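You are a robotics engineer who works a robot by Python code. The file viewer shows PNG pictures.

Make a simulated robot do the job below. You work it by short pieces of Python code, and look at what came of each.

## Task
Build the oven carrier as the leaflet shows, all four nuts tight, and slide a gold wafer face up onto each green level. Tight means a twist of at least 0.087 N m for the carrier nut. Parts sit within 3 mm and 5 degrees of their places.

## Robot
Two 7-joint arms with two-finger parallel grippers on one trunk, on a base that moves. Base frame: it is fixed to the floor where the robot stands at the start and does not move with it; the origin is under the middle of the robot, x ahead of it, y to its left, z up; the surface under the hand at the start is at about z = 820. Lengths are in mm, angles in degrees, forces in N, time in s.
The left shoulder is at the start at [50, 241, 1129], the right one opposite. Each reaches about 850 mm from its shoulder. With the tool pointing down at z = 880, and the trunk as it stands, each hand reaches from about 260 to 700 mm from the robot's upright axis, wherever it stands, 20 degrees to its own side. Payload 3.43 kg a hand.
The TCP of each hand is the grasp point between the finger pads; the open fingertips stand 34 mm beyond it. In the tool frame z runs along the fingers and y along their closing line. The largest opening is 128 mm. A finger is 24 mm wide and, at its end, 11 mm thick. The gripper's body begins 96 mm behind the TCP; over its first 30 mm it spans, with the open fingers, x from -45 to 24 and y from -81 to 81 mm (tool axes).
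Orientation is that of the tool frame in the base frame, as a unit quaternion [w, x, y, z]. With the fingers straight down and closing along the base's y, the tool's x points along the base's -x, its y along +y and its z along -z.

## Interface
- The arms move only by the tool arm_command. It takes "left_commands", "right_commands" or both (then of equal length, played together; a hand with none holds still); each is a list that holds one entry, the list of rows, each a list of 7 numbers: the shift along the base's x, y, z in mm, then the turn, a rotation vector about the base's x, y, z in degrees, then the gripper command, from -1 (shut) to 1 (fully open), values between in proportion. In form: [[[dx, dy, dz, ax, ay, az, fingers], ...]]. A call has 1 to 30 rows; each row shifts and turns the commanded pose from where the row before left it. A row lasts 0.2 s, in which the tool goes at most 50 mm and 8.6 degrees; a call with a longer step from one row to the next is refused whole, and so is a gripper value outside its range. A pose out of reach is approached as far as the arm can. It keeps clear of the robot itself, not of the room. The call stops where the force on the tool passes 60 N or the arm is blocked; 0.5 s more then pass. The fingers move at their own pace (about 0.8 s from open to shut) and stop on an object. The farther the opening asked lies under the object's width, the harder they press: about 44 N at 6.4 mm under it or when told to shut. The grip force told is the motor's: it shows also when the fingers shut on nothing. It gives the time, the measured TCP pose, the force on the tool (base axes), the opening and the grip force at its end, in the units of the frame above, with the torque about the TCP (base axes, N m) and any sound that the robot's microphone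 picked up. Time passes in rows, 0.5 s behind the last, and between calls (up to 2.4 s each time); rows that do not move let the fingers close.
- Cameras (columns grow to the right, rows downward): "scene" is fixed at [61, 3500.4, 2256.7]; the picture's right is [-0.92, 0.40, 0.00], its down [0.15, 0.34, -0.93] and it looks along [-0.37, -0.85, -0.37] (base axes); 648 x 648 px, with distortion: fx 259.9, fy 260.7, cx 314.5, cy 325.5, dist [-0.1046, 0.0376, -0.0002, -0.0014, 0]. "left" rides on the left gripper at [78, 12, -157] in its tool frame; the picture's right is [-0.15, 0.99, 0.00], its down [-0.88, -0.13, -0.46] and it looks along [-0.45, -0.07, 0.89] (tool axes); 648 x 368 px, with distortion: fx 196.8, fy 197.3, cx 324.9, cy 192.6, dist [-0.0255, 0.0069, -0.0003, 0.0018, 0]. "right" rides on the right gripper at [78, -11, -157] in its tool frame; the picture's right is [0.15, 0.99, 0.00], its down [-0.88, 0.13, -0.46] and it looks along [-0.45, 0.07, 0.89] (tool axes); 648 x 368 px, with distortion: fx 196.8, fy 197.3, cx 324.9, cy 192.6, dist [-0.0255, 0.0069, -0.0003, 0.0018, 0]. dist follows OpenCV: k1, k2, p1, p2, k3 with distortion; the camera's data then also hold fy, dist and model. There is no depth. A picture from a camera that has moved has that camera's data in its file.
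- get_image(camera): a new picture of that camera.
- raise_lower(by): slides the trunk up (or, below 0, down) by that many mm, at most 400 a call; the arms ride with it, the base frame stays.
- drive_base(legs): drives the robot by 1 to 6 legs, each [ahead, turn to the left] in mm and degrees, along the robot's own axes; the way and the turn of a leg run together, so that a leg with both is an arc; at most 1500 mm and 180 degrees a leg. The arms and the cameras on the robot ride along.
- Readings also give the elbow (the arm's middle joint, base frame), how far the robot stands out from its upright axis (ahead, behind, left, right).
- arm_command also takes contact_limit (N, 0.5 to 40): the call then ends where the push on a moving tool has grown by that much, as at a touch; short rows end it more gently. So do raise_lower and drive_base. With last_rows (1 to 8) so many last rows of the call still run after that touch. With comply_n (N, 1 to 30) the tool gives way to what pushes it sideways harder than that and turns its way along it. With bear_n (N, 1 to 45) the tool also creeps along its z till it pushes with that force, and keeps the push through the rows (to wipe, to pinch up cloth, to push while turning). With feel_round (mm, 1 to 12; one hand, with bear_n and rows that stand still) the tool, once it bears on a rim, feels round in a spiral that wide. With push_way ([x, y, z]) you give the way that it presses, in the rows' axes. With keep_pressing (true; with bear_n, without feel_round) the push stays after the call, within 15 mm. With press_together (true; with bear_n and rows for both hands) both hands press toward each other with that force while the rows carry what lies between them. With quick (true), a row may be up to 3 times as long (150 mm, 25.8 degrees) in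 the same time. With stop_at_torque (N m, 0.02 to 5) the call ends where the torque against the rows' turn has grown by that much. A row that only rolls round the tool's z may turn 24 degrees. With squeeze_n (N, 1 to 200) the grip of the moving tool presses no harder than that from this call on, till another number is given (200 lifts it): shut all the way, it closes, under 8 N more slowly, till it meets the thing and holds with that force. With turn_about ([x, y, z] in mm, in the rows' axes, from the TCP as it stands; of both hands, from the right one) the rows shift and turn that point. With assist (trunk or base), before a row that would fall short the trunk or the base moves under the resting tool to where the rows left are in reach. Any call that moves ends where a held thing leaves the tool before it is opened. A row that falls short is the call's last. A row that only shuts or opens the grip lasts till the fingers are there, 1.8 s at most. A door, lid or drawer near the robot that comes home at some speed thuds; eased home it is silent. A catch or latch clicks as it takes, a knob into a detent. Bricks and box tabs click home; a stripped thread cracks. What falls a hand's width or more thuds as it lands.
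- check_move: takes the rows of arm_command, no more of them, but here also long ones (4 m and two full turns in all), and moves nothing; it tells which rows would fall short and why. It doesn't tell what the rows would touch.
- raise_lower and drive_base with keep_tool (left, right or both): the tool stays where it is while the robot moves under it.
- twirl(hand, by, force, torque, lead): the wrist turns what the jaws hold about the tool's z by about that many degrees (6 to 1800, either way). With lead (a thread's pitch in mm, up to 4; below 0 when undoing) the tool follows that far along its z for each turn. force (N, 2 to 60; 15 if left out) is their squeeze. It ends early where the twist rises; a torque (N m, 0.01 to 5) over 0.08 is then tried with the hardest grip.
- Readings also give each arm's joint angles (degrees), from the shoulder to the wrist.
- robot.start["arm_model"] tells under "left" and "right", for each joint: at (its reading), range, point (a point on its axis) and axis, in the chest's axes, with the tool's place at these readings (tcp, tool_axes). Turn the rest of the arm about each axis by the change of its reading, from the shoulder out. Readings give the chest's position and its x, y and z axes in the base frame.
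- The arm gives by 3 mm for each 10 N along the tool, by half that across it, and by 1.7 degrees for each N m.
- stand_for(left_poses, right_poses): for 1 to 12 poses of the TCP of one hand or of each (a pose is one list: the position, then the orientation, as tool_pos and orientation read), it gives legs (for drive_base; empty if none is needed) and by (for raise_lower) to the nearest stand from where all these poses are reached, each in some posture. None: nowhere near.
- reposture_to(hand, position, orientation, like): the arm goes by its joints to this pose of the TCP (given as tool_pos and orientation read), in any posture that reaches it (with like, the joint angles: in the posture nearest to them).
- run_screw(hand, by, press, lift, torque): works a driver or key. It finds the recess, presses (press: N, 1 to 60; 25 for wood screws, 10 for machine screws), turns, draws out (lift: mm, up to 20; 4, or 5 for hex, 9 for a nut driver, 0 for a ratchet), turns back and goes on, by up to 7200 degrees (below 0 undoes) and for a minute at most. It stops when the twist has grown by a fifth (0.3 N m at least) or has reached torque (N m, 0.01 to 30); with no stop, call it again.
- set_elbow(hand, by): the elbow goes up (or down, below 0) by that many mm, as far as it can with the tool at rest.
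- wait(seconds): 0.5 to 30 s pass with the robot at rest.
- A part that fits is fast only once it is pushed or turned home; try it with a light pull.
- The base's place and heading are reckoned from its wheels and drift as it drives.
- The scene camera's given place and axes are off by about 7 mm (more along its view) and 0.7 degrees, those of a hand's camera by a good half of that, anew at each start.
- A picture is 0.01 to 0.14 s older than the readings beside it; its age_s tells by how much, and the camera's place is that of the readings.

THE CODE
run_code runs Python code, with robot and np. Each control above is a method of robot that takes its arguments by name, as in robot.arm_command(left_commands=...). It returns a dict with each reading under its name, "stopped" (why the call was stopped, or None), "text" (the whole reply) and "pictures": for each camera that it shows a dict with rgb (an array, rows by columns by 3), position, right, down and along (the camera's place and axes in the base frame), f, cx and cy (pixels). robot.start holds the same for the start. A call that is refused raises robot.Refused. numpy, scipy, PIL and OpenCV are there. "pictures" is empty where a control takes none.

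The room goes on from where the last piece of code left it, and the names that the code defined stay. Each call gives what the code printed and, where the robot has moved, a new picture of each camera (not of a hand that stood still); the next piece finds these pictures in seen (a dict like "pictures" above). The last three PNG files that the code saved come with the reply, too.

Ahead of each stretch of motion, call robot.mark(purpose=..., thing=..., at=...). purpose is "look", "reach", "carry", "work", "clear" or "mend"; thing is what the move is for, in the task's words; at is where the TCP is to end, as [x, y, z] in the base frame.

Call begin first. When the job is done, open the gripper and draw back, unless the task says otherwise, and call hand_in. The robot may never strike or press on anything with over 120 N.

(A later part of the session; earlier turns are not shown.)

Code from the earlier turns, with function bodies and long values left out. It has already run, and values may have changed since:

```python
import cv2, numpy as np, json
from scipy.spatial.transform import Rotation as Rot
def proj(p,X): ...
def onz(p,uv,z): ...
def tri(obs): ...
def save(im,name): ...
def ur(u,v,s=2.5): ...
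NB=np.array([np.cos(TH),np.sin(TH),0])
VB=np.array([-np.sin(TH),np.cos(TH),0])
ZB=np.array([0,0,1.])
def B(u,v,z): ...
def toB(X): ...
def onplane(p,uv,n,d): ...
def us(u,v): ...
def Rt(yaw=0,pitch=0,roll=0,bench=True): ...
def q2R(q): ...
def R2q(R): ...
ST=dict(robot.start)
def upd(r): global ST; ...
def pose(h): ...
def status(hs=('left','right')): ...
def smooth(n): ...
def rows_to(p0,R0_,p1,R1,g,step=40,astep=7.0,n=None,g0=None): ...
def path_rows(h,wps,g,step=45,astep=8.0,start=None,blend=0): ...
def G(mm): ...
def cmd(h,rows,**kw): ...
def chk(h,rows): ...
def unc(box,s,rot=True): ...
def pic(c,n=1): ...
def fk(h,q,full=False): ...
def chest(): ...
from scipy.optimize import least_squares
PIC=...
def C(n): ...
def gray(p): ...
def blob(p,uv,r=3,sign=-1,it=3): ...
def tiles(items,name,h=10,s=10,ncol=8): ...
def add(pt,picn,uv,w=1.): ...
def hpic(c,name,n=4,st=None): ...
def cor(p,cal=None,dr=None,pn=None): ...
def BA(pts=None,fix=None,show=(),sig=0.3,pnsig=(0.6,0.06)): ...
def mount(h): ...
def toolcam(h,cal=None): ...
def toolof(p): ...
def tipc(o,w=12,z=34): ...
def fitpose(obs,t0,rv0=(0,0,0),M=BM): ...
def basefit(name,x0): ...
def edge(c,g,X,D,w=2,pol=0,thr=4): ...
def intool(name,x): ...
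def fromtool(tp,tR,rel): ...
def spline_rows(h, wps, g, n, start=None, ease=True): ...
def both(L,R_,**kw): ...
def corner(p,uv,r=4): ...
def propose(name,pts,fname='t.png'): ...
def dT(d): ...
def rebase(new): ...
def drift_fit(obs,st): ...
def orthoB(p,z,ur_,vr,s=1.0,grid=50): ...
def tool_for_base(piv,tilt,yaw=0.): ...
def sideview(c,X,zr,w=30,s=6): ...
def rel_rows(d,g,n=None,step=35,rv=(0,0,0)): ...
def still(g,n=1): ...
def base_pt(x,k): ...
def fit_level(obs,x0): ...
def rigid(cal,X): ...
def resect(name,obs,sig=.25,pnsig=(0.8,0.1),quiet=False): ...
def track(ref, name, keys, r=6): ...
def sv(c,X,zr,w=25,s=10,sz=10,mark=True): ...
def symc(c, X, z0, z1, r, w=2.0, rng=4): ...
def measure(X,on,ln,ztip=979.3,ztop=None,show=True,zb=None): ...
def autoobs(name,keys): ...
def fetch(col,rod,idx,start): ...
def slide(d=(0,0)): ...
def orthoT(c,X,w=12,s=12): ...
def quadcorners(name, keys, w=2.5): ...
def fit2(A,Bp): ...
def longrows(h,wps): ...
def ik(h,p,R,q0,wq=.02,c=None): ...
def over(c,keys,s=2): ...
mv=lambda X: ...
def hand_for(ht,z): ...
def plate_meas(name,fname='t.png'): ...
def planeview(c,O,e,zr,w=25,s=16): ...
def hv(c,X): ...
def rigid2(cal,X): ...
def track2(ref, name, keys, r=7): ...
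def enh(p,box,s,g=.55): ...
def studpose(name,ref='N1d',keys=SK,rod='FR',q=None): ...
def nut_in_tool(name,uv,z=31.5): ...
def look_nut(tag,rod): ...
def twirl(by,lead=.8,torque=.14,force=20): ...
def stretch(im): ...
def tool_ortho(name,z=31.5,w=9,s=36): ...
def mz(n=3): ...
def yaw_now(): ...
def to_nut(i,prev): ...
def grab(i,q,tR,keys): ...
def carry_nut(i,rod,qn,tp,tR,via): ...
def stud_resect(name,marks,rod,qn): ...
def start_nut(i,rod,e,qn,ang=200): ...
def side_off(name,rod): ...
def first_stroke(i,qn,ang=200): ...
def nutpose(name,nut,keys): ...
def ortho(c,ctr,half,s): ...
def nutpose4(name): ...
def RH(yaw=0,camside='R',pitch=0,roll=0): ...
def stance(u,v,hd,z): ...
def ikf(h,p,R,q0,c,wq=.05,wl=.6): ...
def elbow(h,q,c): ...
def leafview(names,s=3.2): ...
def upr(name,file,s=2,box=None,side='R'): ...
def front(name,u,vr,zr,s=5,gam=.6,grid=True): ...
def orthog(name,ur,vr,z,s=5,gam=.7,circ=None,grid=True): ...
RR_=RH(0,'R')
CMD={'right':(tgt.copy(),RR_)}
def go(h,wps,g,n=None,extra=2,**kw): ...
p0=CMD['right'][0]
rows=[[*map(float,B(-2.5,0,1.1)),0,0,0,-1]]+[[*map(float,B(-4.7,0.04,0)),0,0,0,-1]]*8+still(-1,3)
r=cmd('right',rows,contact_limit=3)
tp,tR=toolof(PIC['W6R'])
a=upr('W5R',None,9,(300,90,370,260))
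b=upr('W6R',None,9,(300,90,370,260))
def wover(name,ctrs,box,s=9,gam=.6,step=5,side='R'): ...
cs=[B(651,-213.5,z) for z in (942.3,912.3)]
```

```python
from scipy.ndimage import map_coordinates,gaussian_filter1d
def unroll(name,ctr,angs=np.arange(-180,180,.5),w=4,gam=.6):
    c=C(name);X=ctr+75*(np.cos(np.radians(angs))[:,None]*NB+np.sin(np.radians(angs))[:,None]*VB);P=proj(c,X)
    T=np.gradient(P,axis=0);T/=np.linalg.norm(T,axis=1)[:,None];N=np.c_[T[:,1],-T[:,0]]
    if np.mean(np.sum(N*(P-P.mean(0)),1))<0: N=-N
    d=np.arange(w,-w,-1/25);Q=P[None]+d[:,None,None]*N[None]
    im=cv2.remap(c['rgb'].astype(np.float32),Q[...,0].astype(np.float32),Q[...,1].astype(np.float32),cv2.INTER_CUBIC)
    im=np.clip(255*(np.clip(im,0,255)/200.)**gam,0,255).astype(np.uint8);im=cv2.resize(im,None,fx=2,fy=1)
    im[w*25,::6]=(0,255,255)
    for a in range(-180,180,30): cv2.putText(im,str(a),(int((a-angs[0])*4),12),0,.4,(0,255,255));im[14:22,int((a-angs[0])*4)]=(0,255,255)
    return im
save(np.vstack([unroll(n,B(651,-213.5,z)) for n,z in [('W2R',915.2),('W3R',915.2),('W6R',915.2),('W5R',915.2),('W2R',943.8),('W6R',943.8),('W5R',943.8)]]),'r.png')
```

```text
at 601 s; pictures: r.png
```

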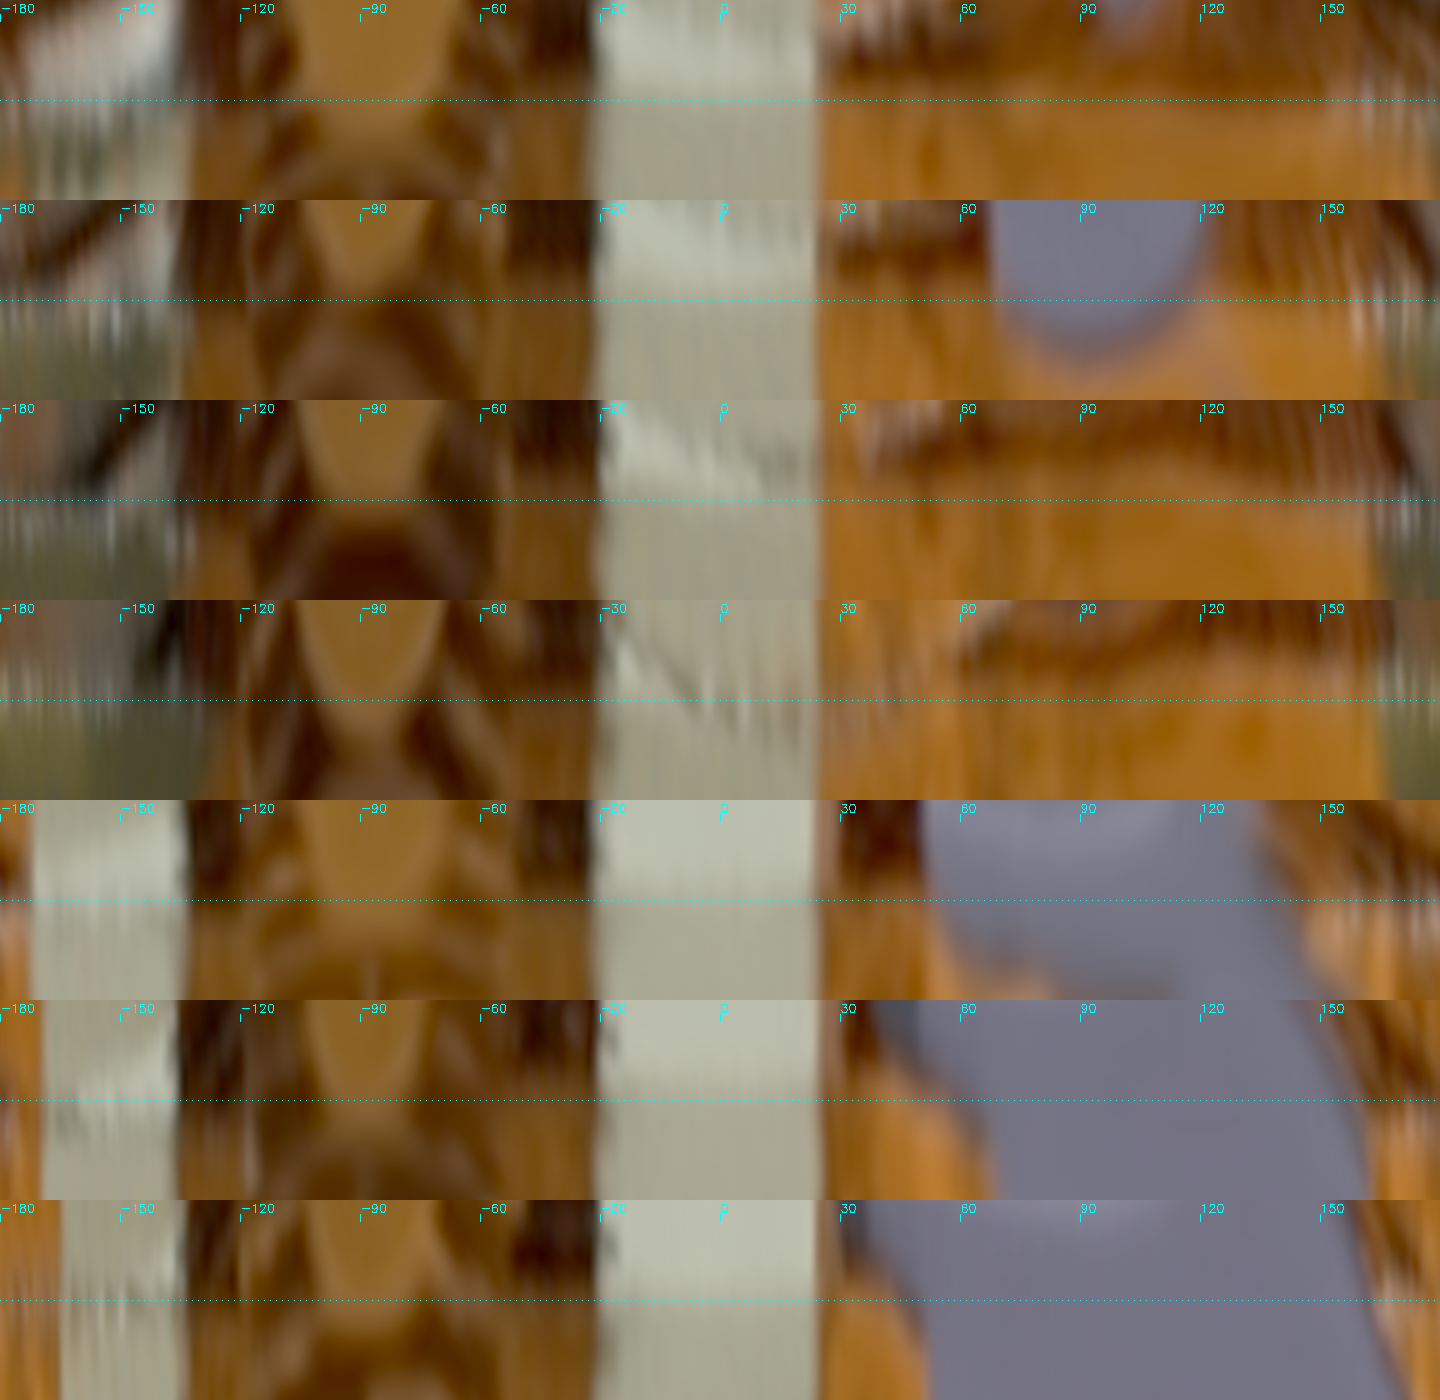

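```python
c=chest();print(toB(c[0]))
def sim(h,wps,q,wq=.3,n=4,start=None,show=True):
    p,R=start
    for w in wps:
        rv=Rot.from_matrix(w[1]@R.T).as_rotvec()
        E=0
        for s in np.arange(1,n+1)/n:
            q,e=ikf(h,p+(w[0]-p)*s,Rot.from_rotvec(rv*s).as_matrix()@R,q,c,wq=wq,wl=.3);E=max(E,e)
        p,R=w[0],w[1]
        if show: print('  ',h,toB(p).round(),q.round(),round(E,1),elbow(h,q,c).round())
    return q
def HP(H,psi,d):  # TCP of a hand with bench yaw psi whose wafer centre lies d ahead of it
    return H-d*(np.cos(np.radians(psi))*NB+np.sin(np.radians(psi))*VB)
for H,psi in [(B(320,300,960),90),(B(300,330,960),90)]:
    print(toB(H),psi)
    q=sim('right',[(B(410,-212,976),RR_),(B(365,-20,970),RH(45,'R')),(HP(H,psi,86.5),RH(psi,'R'))],np.array(ST['right_joint angles']),start=pose('right'))
    q=sim('left',[(HP(H,psi-180,150)+[0,0,70],RH(psi-180,'L')),(HP(H,psi-180,80.8),RH(psi-180,'L')),(B(300,440,930),RH(-45,'L')),(B(315,509,885),RH(0,'L')),(B(421,509,885),RH(0,'L')),(B(421,509,945),RH(0,'L'))],np.array(ST['left_joint angles']),start=pose('left'),n=6)
```

```text
[-109.94  366.54 1167.5 ]
[320. 300. 960.] 90
   right [ 410. -212.  976.] [  50.  106. -102.   95.   91.   51.  -85.] 0.0 [ -15. -170. 1206.]
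   right [365. -20. 970.] [ 43. 102. -94.  96.  45.  63. -60.] 0.1 [   6. -170. 1201.]
   right [320. 214. 960.] [ 51.  79. -85.  99.   5.  62. -36.] 0.0 [  97. -146. 1120.]
   left [ 320.  450. 1030.] [ 107.   38. -119.   92. -164.  -52. -172.] 109.5 [ 108.  830. 1234.]
   left [320. 381. 960.] [ 102.   24. -120.   87. -164.  -43. -172.] 117.9 [ 157.  775. 1216.]
   left [300. 440. 930.] [ 107.   37. -118.  135. -164.   39. -172.] 117.0 [ 110.  828. 1235.]
   left [315. 509. 885.] [  95.  -13. -147.  120. -164.  115. -115.] 117.6 [ 206.  588. 1176.]
   left [421. 509. 885.] [  98.  -11. -147.  104. -164.   97. -119.] 46.6 [ 205.  598. 1191.]
   left [421. 509. 945.] [ 107.  -10. -147.  111. -164.   96. -117.] 44.3 [ 198.  604. 1241.]
[300. 330. 960.] 90
   right [ 410. -212.  976.] [  50.  106. -102.   95.   91.   51.  -85.] 0.0 [ -15. -170. 1206.]
   right [365. -20. 970.] [ 43. 102. -94.  96.  45.  63. -60.] 0.1 [   6. -170. 1201.]
   right [300. 244. 960.] [ 51.  79. -86. 105.   6.  55. -39.] 0.0 [  97. -147. 1119.]
   left [ 300.  480. 1030.] [ 110.   44. -122.   96. -164.  -54. -172.] 114.5 [  82.  852. 1238.]
   left [300. 411. 960.] [ 104.   31. -122.   94. -164.  -43. -172.] 123.7 [ 135.  802. 1225.]
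   left [300. 440. 930.] [ 107.   37. -118.  135. -164.   39. -172.] 121.6 [ 110.  828. 1235.]
   left [315. 509. 885.] [  95.  -13. -147.  120. -164.  115. -115.] 117.6 [ 206.  588. 1176.]
   left [421. 509. 885.] [  98.  -11. -147.  104. -164.   97. -119.] 46.6 [ 205.  598. 1191.]
   left [421. 509. 945.] [ 107.  -10. -147.  111. -164.   96. -117.] 44.3 [ 198.  604. 1241.]
at 601 s; pictures: none, as the robot has not moved
```

```python
H=B(310,310,960);psi=90
pre=HP(H,psi-180,150)+[0,0,60]
qL0=np.array(ST['left_joint angles'])
for seed in ([90,40,-90,90,-5,50,-20],[100,40,-105,90,10,50,-30]):
    qL,e=ikf('left',pre,RH(psi-180,'L'),np.array(seed,float),c,wq=.3,wl=.3);print(qL.round(),e,elbow('left',qL,c).round())
    q=sim('left',[(HP(H,psi-180,80.8),RH(psi-180,'L')),(HP(H,psi-180,125),RH(psi-180,'L')),(B(320,480,930),RH(-60,'L')),(B(320,500,905),RH(-30,'L')),(B(325,509,885),RH(0,'L')),(B(421,509,885),RH(0,'L')),(B(421,509,945),RH(0,'L'))],qL,start=(pre,RH(psi-180,'L')),n=6)
for s in np.linspace(0,1,7):
    q=qL0+(qL-qL0)*s;a,b=fk('left',q);P=c[0]+c[1]@a;Rr=c[1]@b
    print(round(s,2),toB(P).round(),'z',toB(Rr[:,2]).round(2),'x',toB(Rr[:,0]).round(2),elbow('left',q,c).round())
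```

```text
[ 75.  47. -96.  93.   1.  53. -20.] 0.021118641056464275 [  74.  860. 1107.]
   left [310. 391. 960.] [ 67.  36. -96.  89.   0.  46. -27.] 0.0 [ 104.  819. 1065.]
   left [310. 435. 960.] [ 68.  41. -96.  88.   0.  52. -27.] 0.0 [  87.  839. 1072.]
   left [320. 480. 930.] [ 44.  54. -78. 107.  13.  22. -50.] 0.1 [ -10.  874. 1028.]
   left [320. 500. 905.] [ -6.  33. -33. 119.   7.  -4. -74.] 0.1 [-145.  767.  901.]
   left [325. 509. 885.] [-28. -13. -18. 116. -19.  -2. -91.] 0.0 [-212.  516.  893.]
   left [421. 509. 885.] [ -9. -17. -14. 101. -18.  -6. -91.] 0.0 [-115.  515.  873.]
   left [421. 509. 945.] [ -8. -17. -17. 111. -18. -17. -91.] 0.0 [-107.  513.  873.]
[  86.   45. -111.   93.   14.   54.  -30.] 0.019811251262778665 [  88.  856. 1144.]
   left [310. 391. 960.] [  77.   34. -109.   89.   16.   48.  -38.] 0.0 [ 121.  815. 1099.]
   left [310. 435. 960.] [  78.   39. -111.   88.   14.   53.  -37.] 0.0 [ 105.  835. 1107.]
   left [320. 480. 930.] [ 55.  55. -92. 107.  32.  25. -65.] 0.1 [   9.  879. 1054.]
   left [320. 500. 905.] [  -8.   31.  -30.  119.   33.   -5. -101.] 0.2 [-151.  757.  896.]
   left [325. 509. 885.] [ -28.  -14.  -18.  116.    7.   -2. -118.] 0.0 [-212.  511.  894.]
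   left [421. 509. 885.] [ -10.  -19.  -12.  101.    7.   -6. -118.] 0.0 [-116.  502.  877.]
   left [421. 509. 945.] [  -9.  -23.  -14.  111.   -2.  -16. -113.] 0.1 [-109.  484.  885.]
0.0 [ 198.  604. 1078.] z [ 0. -0. -1.] x [-0.97  0.23 -0.  ] [  91.  854. 1184.]
0.17 [ 163.  561. 1055.] z [-0.3  -0.2  -0.93] x [-0.95 -0.02  0.31] [  92.  854. 1177.]
0.33 [ 141.  518. 1054.] z [-0.53 -0.41 -0.74] x [-0.71 -0.26  0.65] [  92.  854. 1170.]
0.5 [ 145.  480. 1066.] z [-0.61 -0.63 -0.48] x [-0.24 -0.43  0.87] [  92.  854. 1164.]
0.67 [ 179.  453. 1073.] z [-0.53 -0.82 -0.22] x [ 0.33 -0.45  0.83] [  91.  855. 1157.]
0.83 [ 239.  444. 1061.] z [-0.31 -0.95 -0.05] x [ 0.81 -0.29  0.51] [  89.  855. 1150.]
1.0 [ 310.  460. 1020.] z [-0. -1. -0.] x [ 1. -0.  0.] [  88.  856. 1144.]
at 601 s; pictures: none, as the robot has not moved
```

```python
def jpath(h,q0,q1,n,p0=None,p1=None):
    # way points from a joint-space line, shifted so that the ends match
    c=chest();W=[]
    for s in np.linspace(0,1,n+1):
        a,b=fk(h,q0+(q1-q0)*s);W.append([c[0]+c[1]@a,c[1]@b])
    return W
def rowsfrom(start,W,g):
    p,R=start;rows=[]
    for w in W:
        rows.append([*map(float,w[0]-p),*map(float,Rot.from_matrix(w[1]@R.T).as_rotvec(degrees=True)),float(g)]);p,R=w[0],w[1]
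    return rows
qL,e=ikf('left',pre,RH(psi-180,'L'),np.array([86,45,-111,93,14,54,-30.]),c,wq=.3,wl=.3)
W=jpath('left',qL0,qL,6)[1:]
W+=[(HP(H,-90,80.8),RH(-90,'L')),(B(320,440,945),RH(-60,'L')),(B(320,485,915),RH(-30,'L')),(B(325,509,885),RH(0,'L')),(B(421,509,885),RH(0,'L')),(B(370,509,885),RH(0,'L')),(B(320,485,915),RH(-30,'L')),(B(320,470,945),RH(-60,'L')),(HP(H,-90,130),RH(-90,'L')),(HP(H,-90,80.8),RH(-90,'L')),(B(320,440,955),RH(-60,'L')),(B(320,485,950),RH(-30,'L')),(B(325,509,945),RH(0,'L')),(B(421,509,945),RH(0,'L'))]
print(robot.check_move(left_commands=[rowsfrom(pose('left'),W,G(12))])['text'])
WR=[(B(410,-212,976),RR_),(B(385,-120,972),RH(22,'R')),(B(365,-20,970),RH(45,'R')),(B(335,110,965),RH(70,'R')),(HP(H,psi,86.5),RH(psi,'R'))]
WR=WR+[(HP(H,psi,130),RH(psi,'R')),(B(365,-20,960),RH(45,'R')),(B(480,-212,915),RR_),(B(566,-212,915),RR_)]
print(robot.check_move(right_commands=[rowsfrom(pose('right'),WR,-1)])['text'])
```

```text
every row is in reach
every row is in reach
at 601 s; pictures: scene
```

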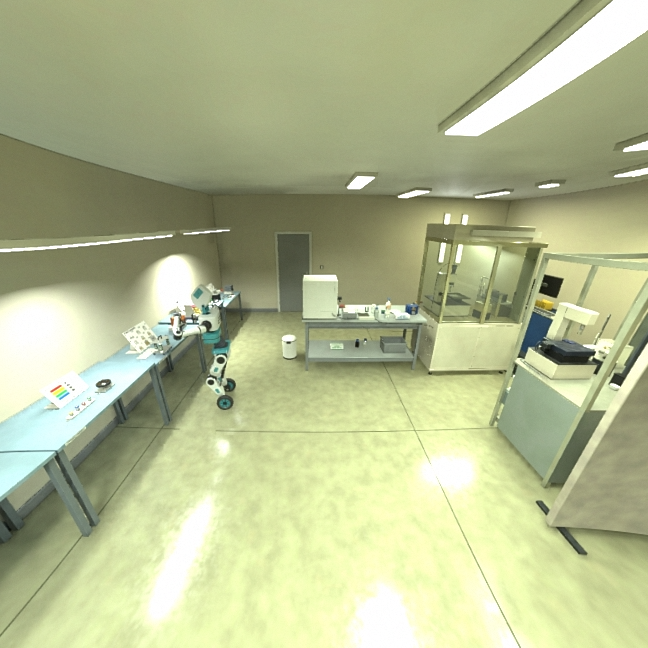

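```python
p0=CMD['right'][0];print(toB(p0))
CMD['left']=pose('left')
pre=HP(H,-90,150)+[0,0,125]
qL,e=ikf('left',pre,RH(-90,'L'),np.array([92,45,-111,93,14,54,-30.]),c,wq=.3,wl=.3)
W=jpath('left',np.array(ST['left_joint angles']),qL,6)[1:];W[-1]=[pre,RH(-90,'L')]
p1=p0+B(-50,0.4,0);b1=toB(p1)
def right_out(b1):
    return [(B(412,b1[1]+.5,b1[2]),RR_),(B(385,-130,b1[2]*.8+192),RH(20,'R')),(B(362,-20,b1[2]*.5+480),RH(45,'R')),(B(333,110,b1[2]*.15+816),RH(70,'R')),(HP(H,90,86.5),RH(90,'R'))]
WR=right_out(b1)
robot.mark(purpose='carry',thing='gold wafer 1 out of the cassette to the left hand (turning its flat to the front)',at=list(map(float,WR[-1][0])))
r=cmd('right',[[*map(float,B(-5,0.04,0)),0,0,0,-1]]*10,contact_limit=2.5);status(['right'])
if not r['stopped'] and ST['right_opening']>.5:
    CMD['right']=(p1,RR_)
    rR=spline_rows('right',WR,-1,28,start=CMD['right'])+still(-1,2);rL=spline_rows('left',W,G(12),28,start=CMD['left'])+still(G(12),2)
    print(len(rR),len(rL));t=both(rL,rR,check=True);print(t)
    if 'every row' in t:
        r=both(rL,rR);status();CMD['right']=WR[-1];CMD['left']=(pre,RH(-90,'L'))
        hpic('left','W7L',10);hpic('right','W7R',10)
        _=upr('W7L','l.png',2,side='L');_=upr('W7R','r.png',2)
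```

```text
[ 525.4  -212.68  975.5 ]
right B [ 475.1  -212.47  975.5 ] z [1. 0. 0.] x [ 0. -1. -0.] F [-0.12  0.27 -0.4 ] M [0.02, 0.02, -0.01] open 0.7 gf 1.1 q [51.7, 97.2, -96.0, 85.0, 91.2, 43.6, -82.9]
t 603.9 stopped None base [45.6, 380.6, -13.3] chest [46.0, 379.9, 1167.5]
30 30
every row is in reach
left B [ 310.1   460.68 1084.5 ] z [ 0. -1.  0.] x [1. 0. 0.] F [ 0.65 -0.48  0.1 ] M [0.0, -0.01, 0.0] open 12.4 gf 0.1 q [80.3, 49.0, -91.6, 98.1, -1.0, 51.0, -10.4]
right B [309.07 223.75 959.6 ] z [ 0.  1. -0.] x [ 1. -0. -0.] F [-0.12  0.27 -0.6 ] M [-0.02, 0.06, -0.01] open 0.7 gf 0.9 q [46.5, 79.8, -80.1, 102.1, 4.7, 59.2, -35.9]
t 610.1 stopped None base [45.6, 380.6, -13.3] chest [45.4, 380.6, 1164.1]
at 610 s; pictures: scene, right, left, l.png, r.png
```

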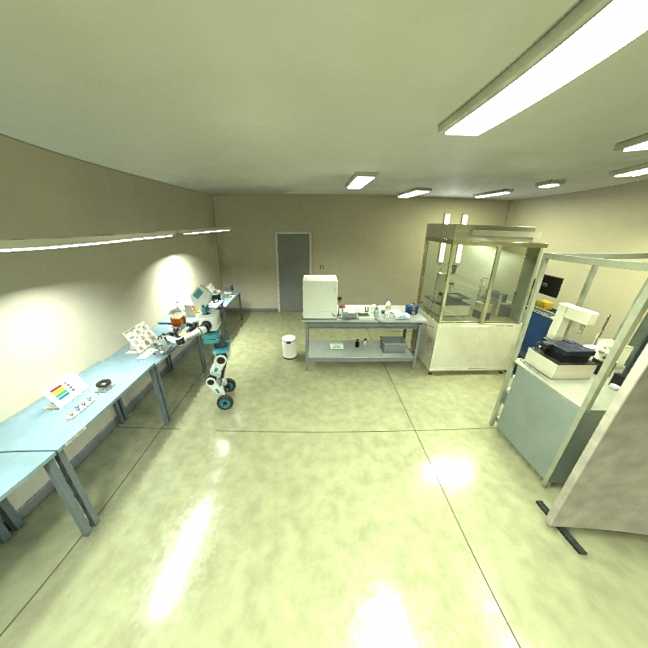

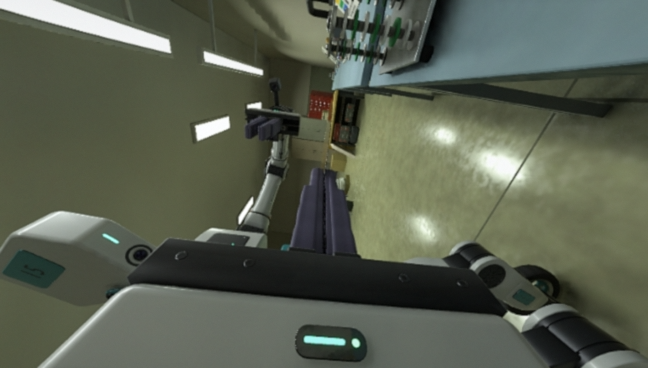

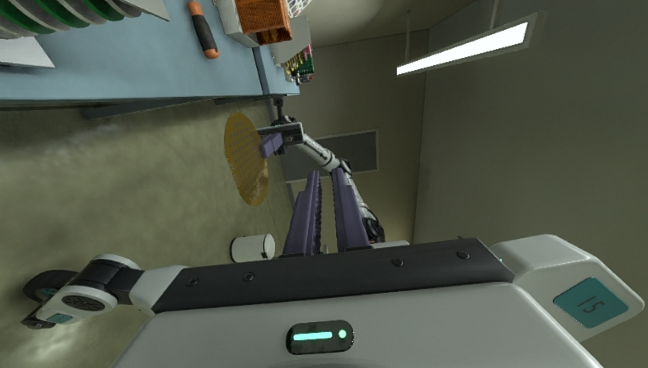

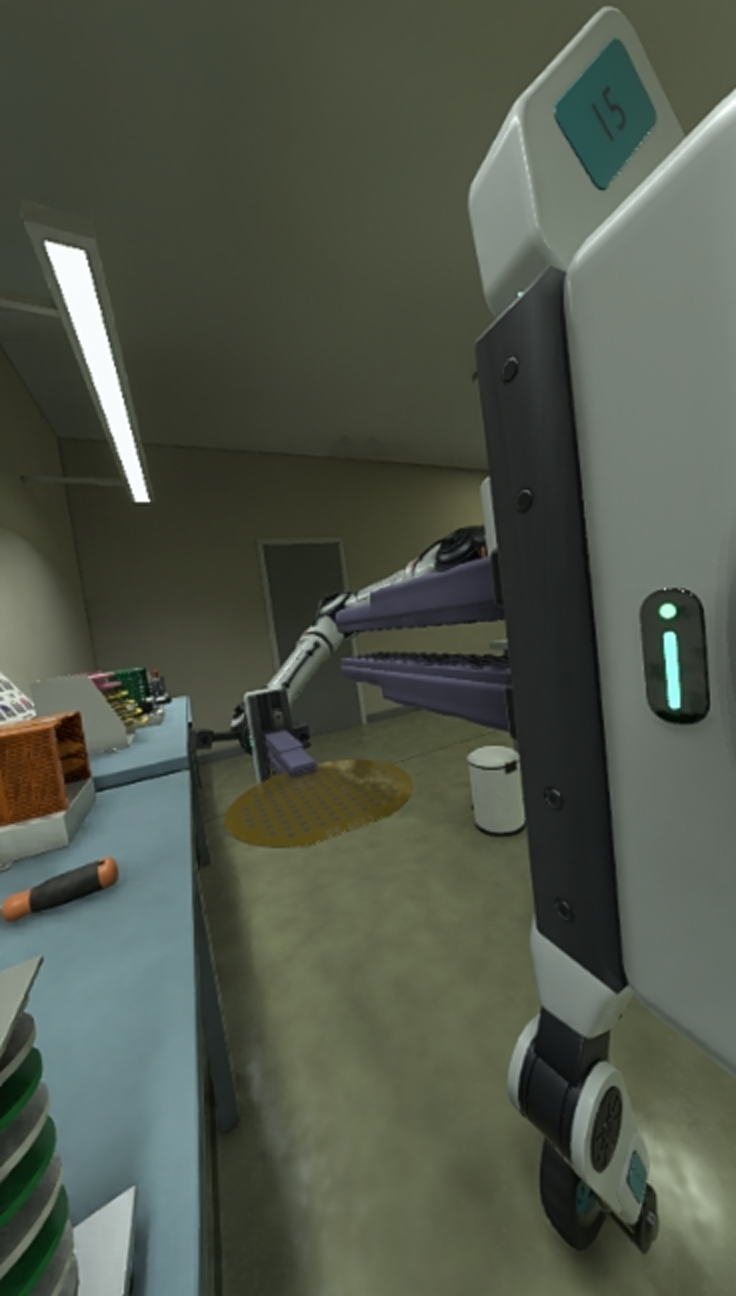

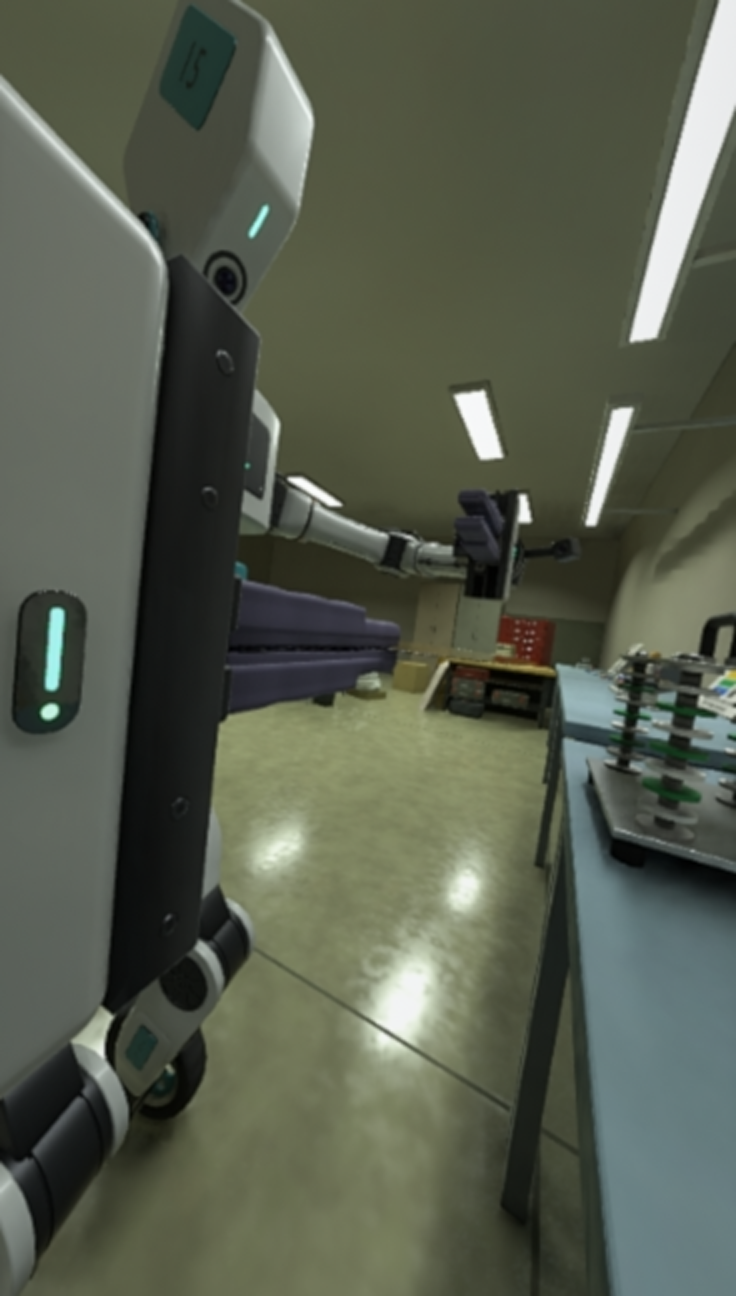

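```python
tpR,tRR=toolof(PIC['W7R']);tpL,tRL=toolof(PIC['W7L']);print(toB(tpR),toB(tpL))
im=orthog('W7L',(220,400),(200,410),958.5,4.5,circ=(310,310))
a=upr('W7L',None,9,(215,100,290,215),side='L')
save(im,'r.png');save(np.ascontiguousarray(a),'s.png')
b=upr('W7R',None,12,(305,100,350,215));save((255*(b/255.)**.6).astype(np.uint8),'t.png')
```

```text
[308.72 222.11 958.84] [ 309.3   458.51 1083.89]
at 610 s; pictures: r.png, s.png, t.png
```

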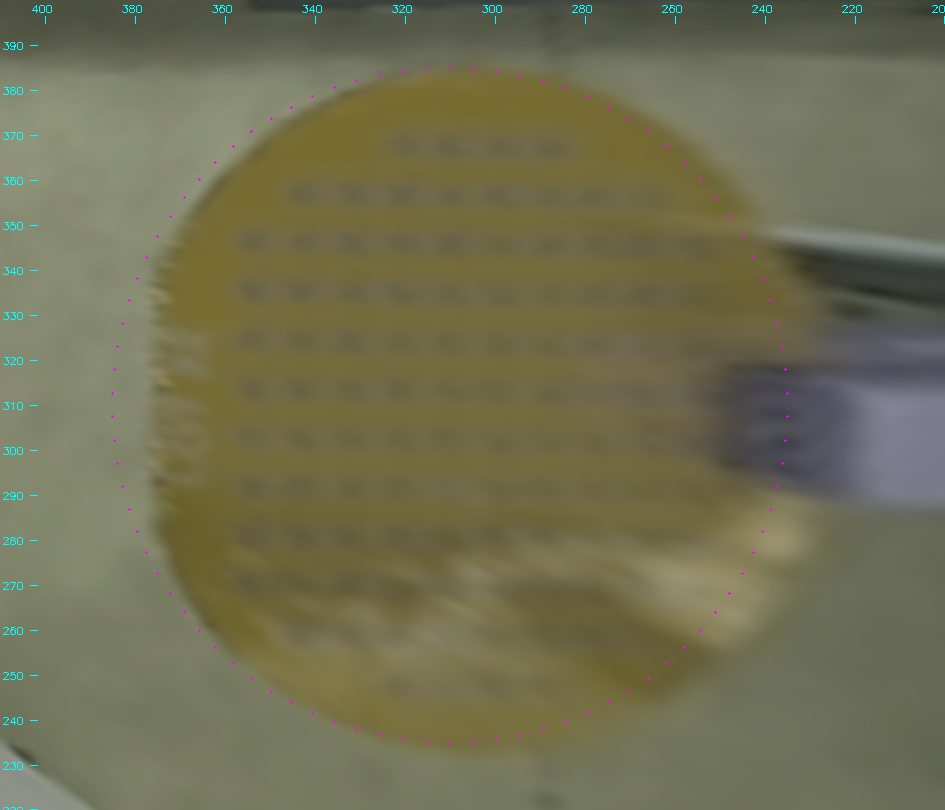

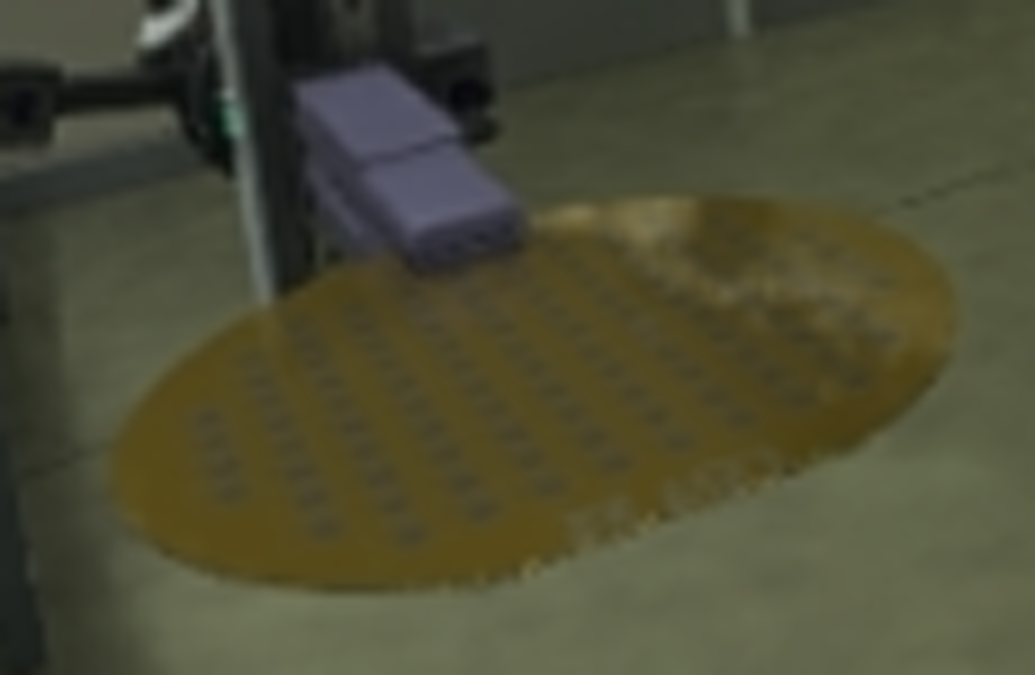

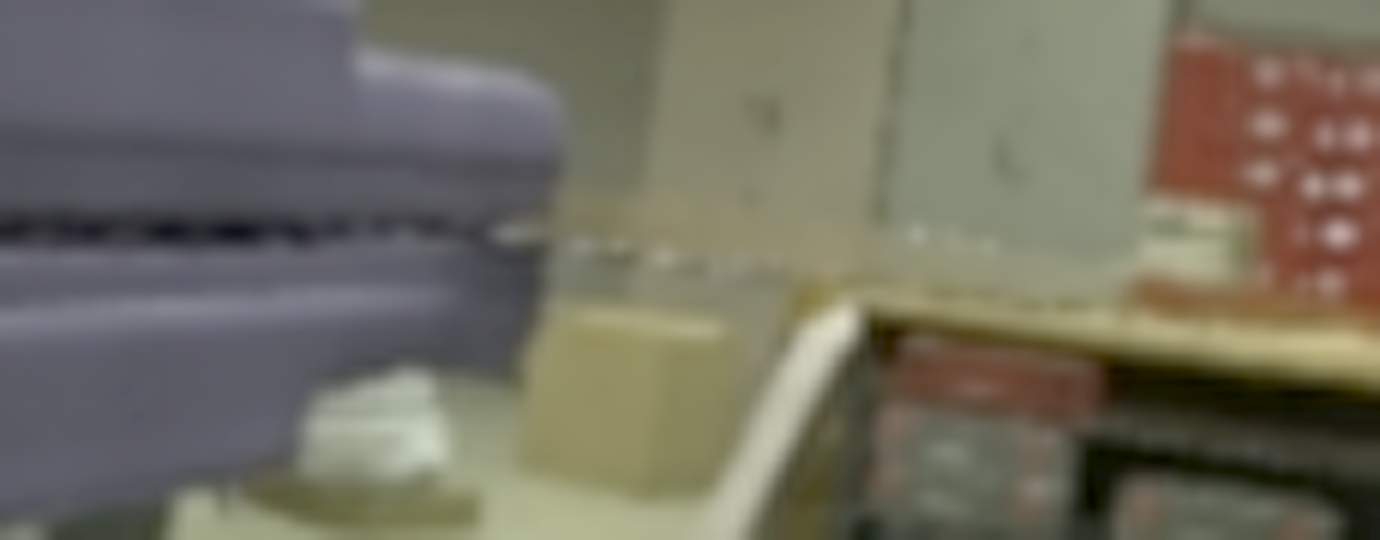

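```python
FD=69.3;FA=np.degrees(np.arccos(FD/75))
def wpts(x,angs):
    # x: u,v,z, flat direction (bench deg), tilt about u, tilt about v (deg); angs from the flat's direction
    a=np.radians(angs);r=np.where(np.abs(angs)<FA,FD/np.cos(a),75.)
    t=np.radians(x[3])+a;L=np.c_[r*np.cos(t),r*np.sin(t),np.zeros(len(a))]
    L=Rot.from_rotvec([x[4],x[5],0],degrees=True).apply(L)+x[:3]
    return L[:,:1]*NB+L[:,1:2]*VB+L[:,2:]*ZB
def wedges(name,x,angs,w=3.5,feat=lambda im:im[...,0]-im[...,2],minstep=8):
    c=C(name);F=feat(c['rgb'].astype(float));P=proj(c,wpts(x,angs));T=proj(c,wpts(x,angs+.3))-proj(c,wpts(x,angs-.3));T/=np.linalg.norm(T,axis=1)[:,None]
    N=np.c_[T[:,1],-T[:,0]];ctr=proj(c,B(*x[:3]));N*=np.sign(np.sum(N*(P-ctr),1))[:,None];d=np.arange(-w,w+.01,.1);out=[]
    for a,p,n,t in zip(angs,P,N,T):
        pr=np.mean([map_coordinates(F,((p+t*k)[None]+d[:,None]*n)[:,::-1].T,order=1) for k in (-.7,0,.7)],0);g=-gaussian_filter1d(pr,6,order=1)*10;i=np.argmax(g[4:-4])+4
        if g[i]*2>minstep and 4<i<len(d)-5: out.append((a,p+d[i]*n,n))
    return out
def wfit(names,x0,angs,free=(0,1,2,3),its=3,prior=None,**kw):
    x=np.array(x0,float);free=list(free)
    for it in range(its):
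        E={n:wedges(n,x,angs,w=4.5 if it==0 else 2.5,**kw) for n in names}
        def res(y):
            z=x.copy();z[free]=y;r=[]
            for n in names:
                A=np.array([e[0] for e in E[n]]);r.append(np.sum((proj(C(n),wpts(z,A))-np.array([e[1] for e in E[n]]))*np.array([e[2] for e in E[n]]),1))
            if prior: r.append(np.array([(z[k]-m)/s*.15 for k,(m,s) in prior.items()]))
            return np.concatenate(r)
        S=least_squares(res,x[free],loss='soft_l1',f_scale=.2);x[free]=S.x
    sd=np.sqrt(np.diag(np.linalg.inv(S.jac.T@S.jac)))*np.std(S.fun)
    print('wafer',x.round(2),'n',len(S.fun),'rms',np.std(S.fun).round(2),'sd',sd.round(2));return x
angs=np.r_[np.arange(-150,151,3.)]
x=wfit(['W7L'],[309,304,959,90,0,0],angs)
x2=wfit(['W7L'],x,angs,free=(0,1,2,3,4,5))
x3=wfit(['W7L'],[309,304,959,90,0,0],angs,free=(0,1,3))
def wshow(name,x,box,s=9,side='L',gam=.7,step=5):
    c=C(name);im=PIC[name]['rgb'].astype(np.uint8)[box[1]:box[3],box[0]:box[2]]
    im=cv2.resize(im,None,fx=s,fy=s,interpolation=cv2.INTER_CUBIC);im=(255*(im/255.)**gam).astype(np.uint8)
    for p in (proj(c,wpts(np.array(x,float),np.arange(-180,180,step*1.)))-box[:2]+.5)*s:
        if np.all(np.isfinite(p)): cv2.circle(im,(int(p[0]),int(p[1])),1,(0,255,255),-1)
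    return np.ascontiguousarray(np.rot90(im,-1 if side=='R' else 1))
save(wshow('W7L',x,(215,100,290,215),10),'r.png')
save(wshow('W7R',[308.7,306,958.3,90,0,0],(305,100,350,215),12,'R',step=10),'s.png')
```

```text
wafer [309.76 307.98 960.27  89.91   0.     0.  ] n 101 rms 0.24 sd [0.09 0.29 0.15 0.79]
wafer [309.53 307.04 959.99  89.71  -0.36   0.15] n 101 rms 0.2 sd [0.09 0.27 0.13 0.65 0.07 0.05]
wafer [309.29 305.89 959.    90.01   0.     0.  ] n 101 rms 0.25 sd [0.1  0.14 0.83]
at 610 s; pictures: r.png, s.png
```

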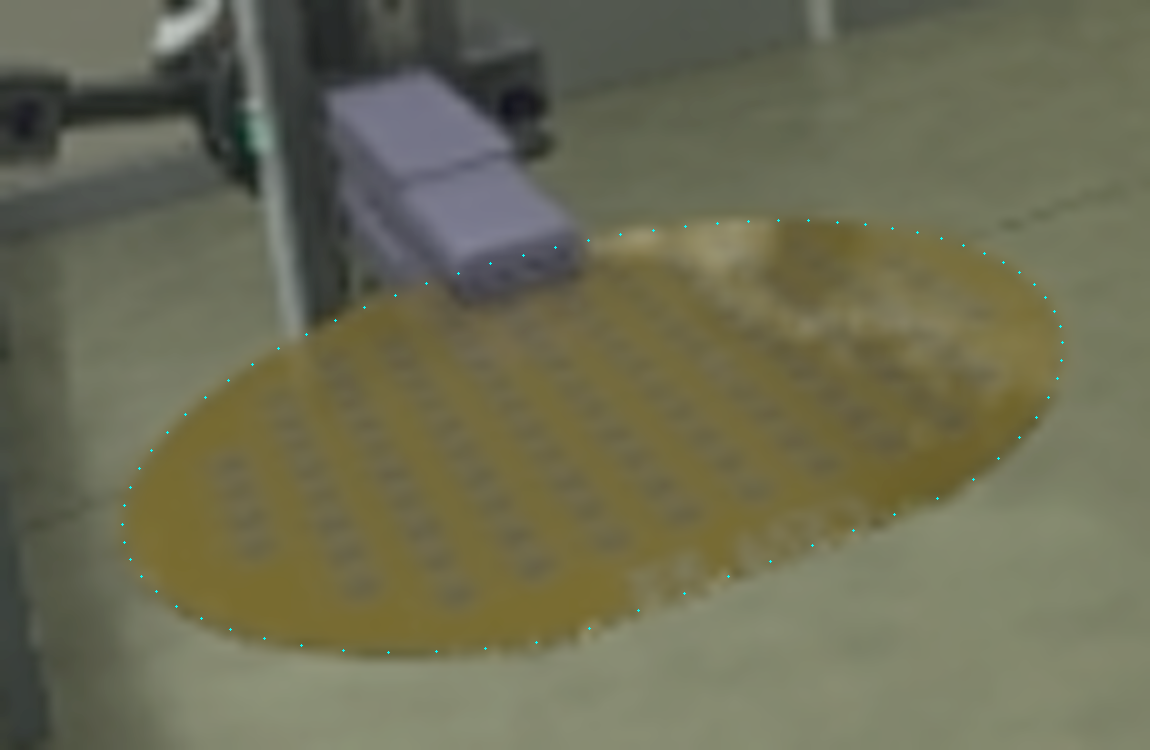

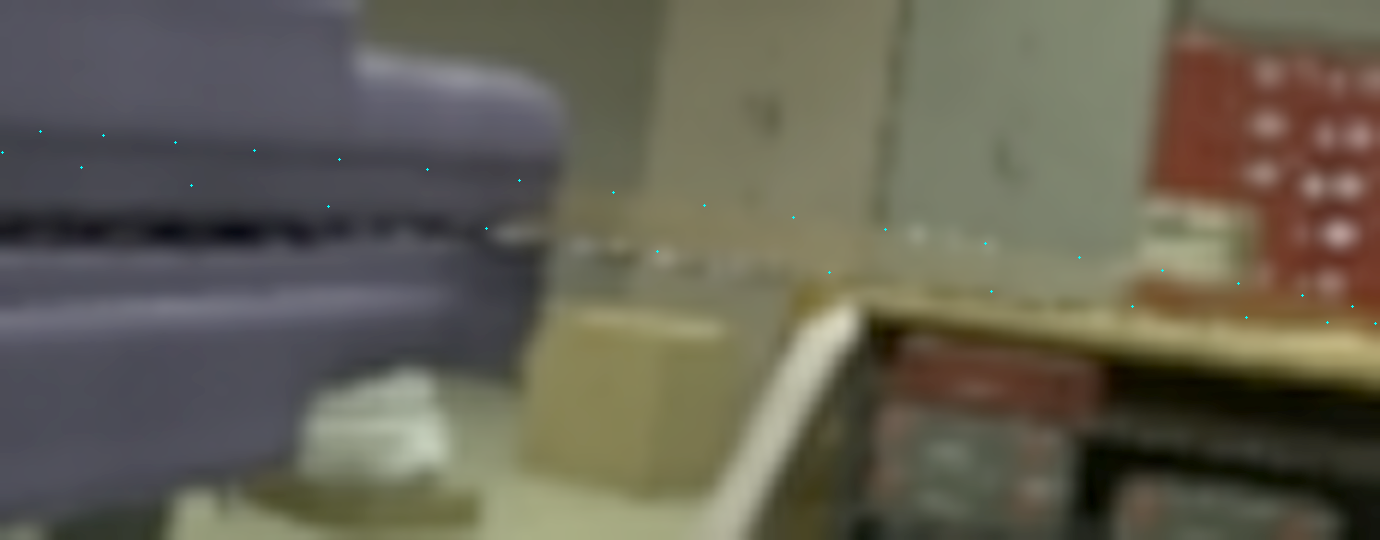

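```python
RLh=RH(-90,'L')
robot.mark(purpose='reach',thing='gold wafer 1 at its flat',at=list(map(float,B(310,387,960))))
r=go('left',[(B(310,450,990),RLh),(B(310,440,963),RLh),(B(310,429,960.3),RLh)],G(12),8)
hpic('left','W8L',10);hpic('right','W8R',10);tpL,tRL=toolof(PIC['W8L']);print(toB(tpL),toB(C('W8L')['position']),toB(toolof(PIC['W8R'])[0]))
def sideview(name,v,ur,zr,s=8,gam=.6,flip=False):
    c=C(name);us=np.arange(ur[1],ur[0],-1/s) if not flip else np.arange(ur[0],ur[1],1/s)
    Z,U=np.meshgrid(np.arange(zr[1],zr[0],-1/s),us,indexing='ij');W=U[...,None]*NB+v*VB+Z[...,None]*ZB
    uv=np.nan_to_num(proj(c,W),nan=-10).astype(np.float32)
    im=cv2.remap(c['rgb'].astype(np.uint8),uv[...,0],uv[...,1],cv2.INTER_CUBIC);im=(255*(im/255.)**gam).astype(np.uint8)
    for z in np.arange(np.ceil(zr[0]/5)*5,zr[1],5):
        r=int((zr[1]-z)*s);cv2.putText(im,str(int(z)),(2,r+4),0,.4,(0,255,255));im[min(r,im.shape[0]-1),30::14]=(0,255,255)
    for u in np.arange(np.ceil(ur[0]/10)*10,ur[1],10):
        x=int(np.argmin(abs(us-u)));cv2.putText(im,str(int(u)),(x-12,12),0,.4,(0,255,255));im[16:22,x]=(0,255,255)
    return im
save(np.vstack([sideview('W8L',376,(260,380),(935,985),12),sideview('W8R',376,(260,380),(935,985),12,flip=True)]),'r.png')
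```

```text
left B [308.85 429.58 958.4 ] z [ 0. -1.  0.] x [1. 0. 0.] F [-0.01  0.76  1.3 ] M [0.0, -0.03, -0.04] open 12.4 gf 0.1 q [65.8, 40.4, -93.2, 88.3, -2.5, 51.5, -24.8]
t 612.2 stopped None base [45.6, 380.6, -13.3] chest [45.4, 380.7, 1163.9]
[308.93 428.47 960.28] [392.41 589.04 970.65] [308.66 221.98 958.8 ]
at 612 s; pictures: scene, left, r.png
```

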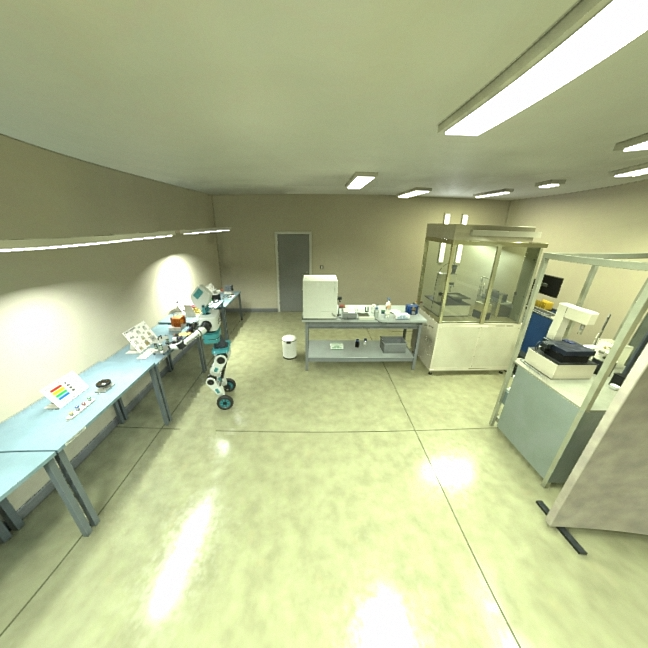

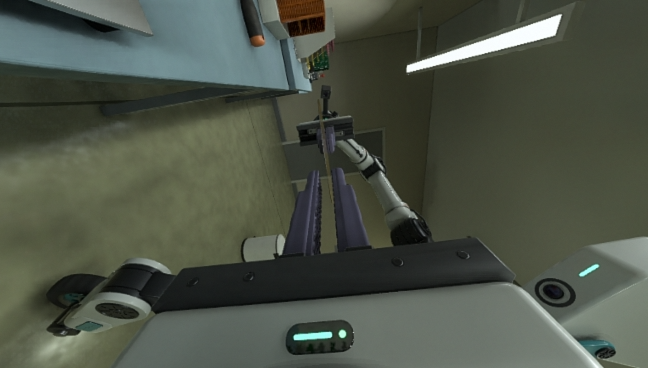

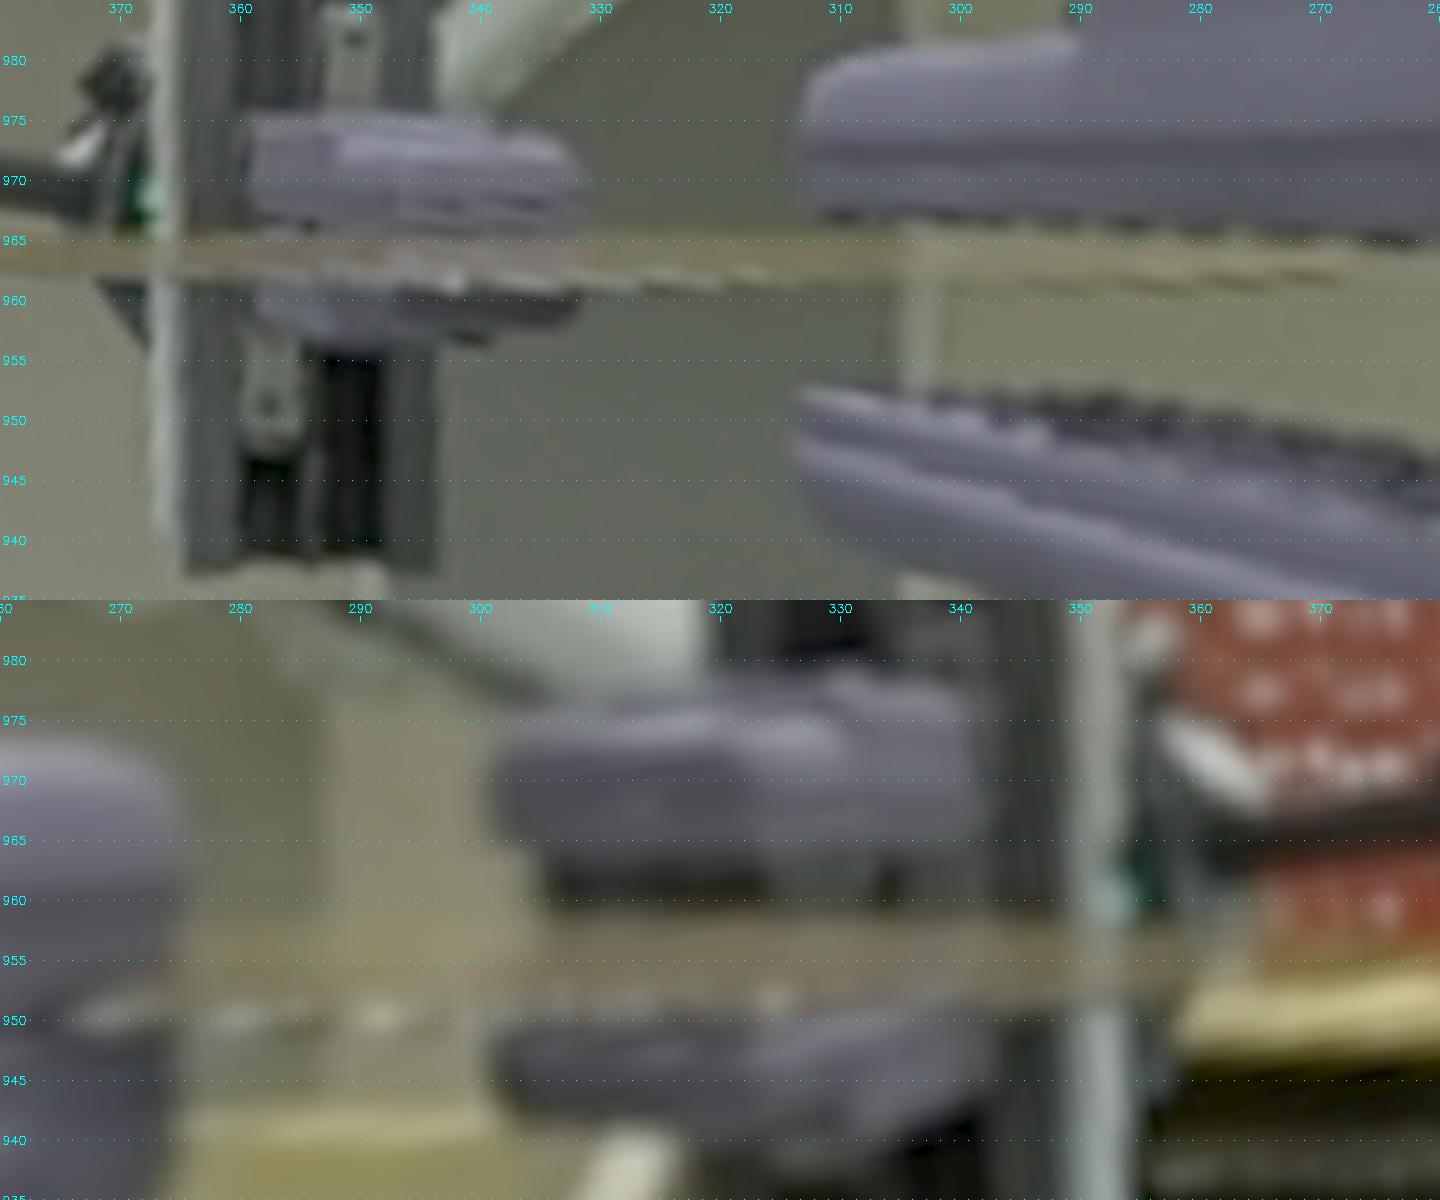

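```python
r=go('left',[(B(310.4,387,961.3),RLh)],G(12),8,contact_limit=2)
hpic('left','W9L',10);hpic('right','W9R',10);tpL,tRL=toolof(PIC['W9L']);print(toB(tpL),toB(C('W9L')['position']),toB(toolof(PIC['W9R'])[0]),toB(C('W9R')['position']));status(['right'])
save(np.vstack([sideview('W9L',365,(260,380),(935,985),12),sideview('W9R',352,(260,380),(935,985),12,flip=True)]),'r.png')
```

```text
left B [309.57 386.46 962.2 ] z [ 0. -1.  0.] x [1. 0. 0.] F [-0.2   0.46 -0.7 ] M [-0.02, 0.02, 0.01] open 12.4 gf 0.1 q [66.7, 35.8, -94.5, 89.6, -1.1, 45.6, -25.4]
t 614.7 stopped None base [45.6, 380.6, -13.3] chest [44.4, 380.5, 1163.9]
[309.49 386.16 961.62] [392.86 546.79 971.95] [308.75 222.02 958.82] [388.31  62.4  967.19]
right B [309.11 223.66 959.6 ] z [ 0.  1. -0.] x [ 1. -0. -0.] F [ 0.37  0.16 -1.  ] M [-0.01, 0.03, 0.0] open 0.7 gf 1.4 q [46.6, 79.9, -80.1, 102.2, 4.7, 59.2, -35.8]
t 614.7 stopped None base [45.6, 380.6, -13.3] chest [44.4, 380.5, 1163.9]
at 615 s; pictures: scene, left, r.png
```

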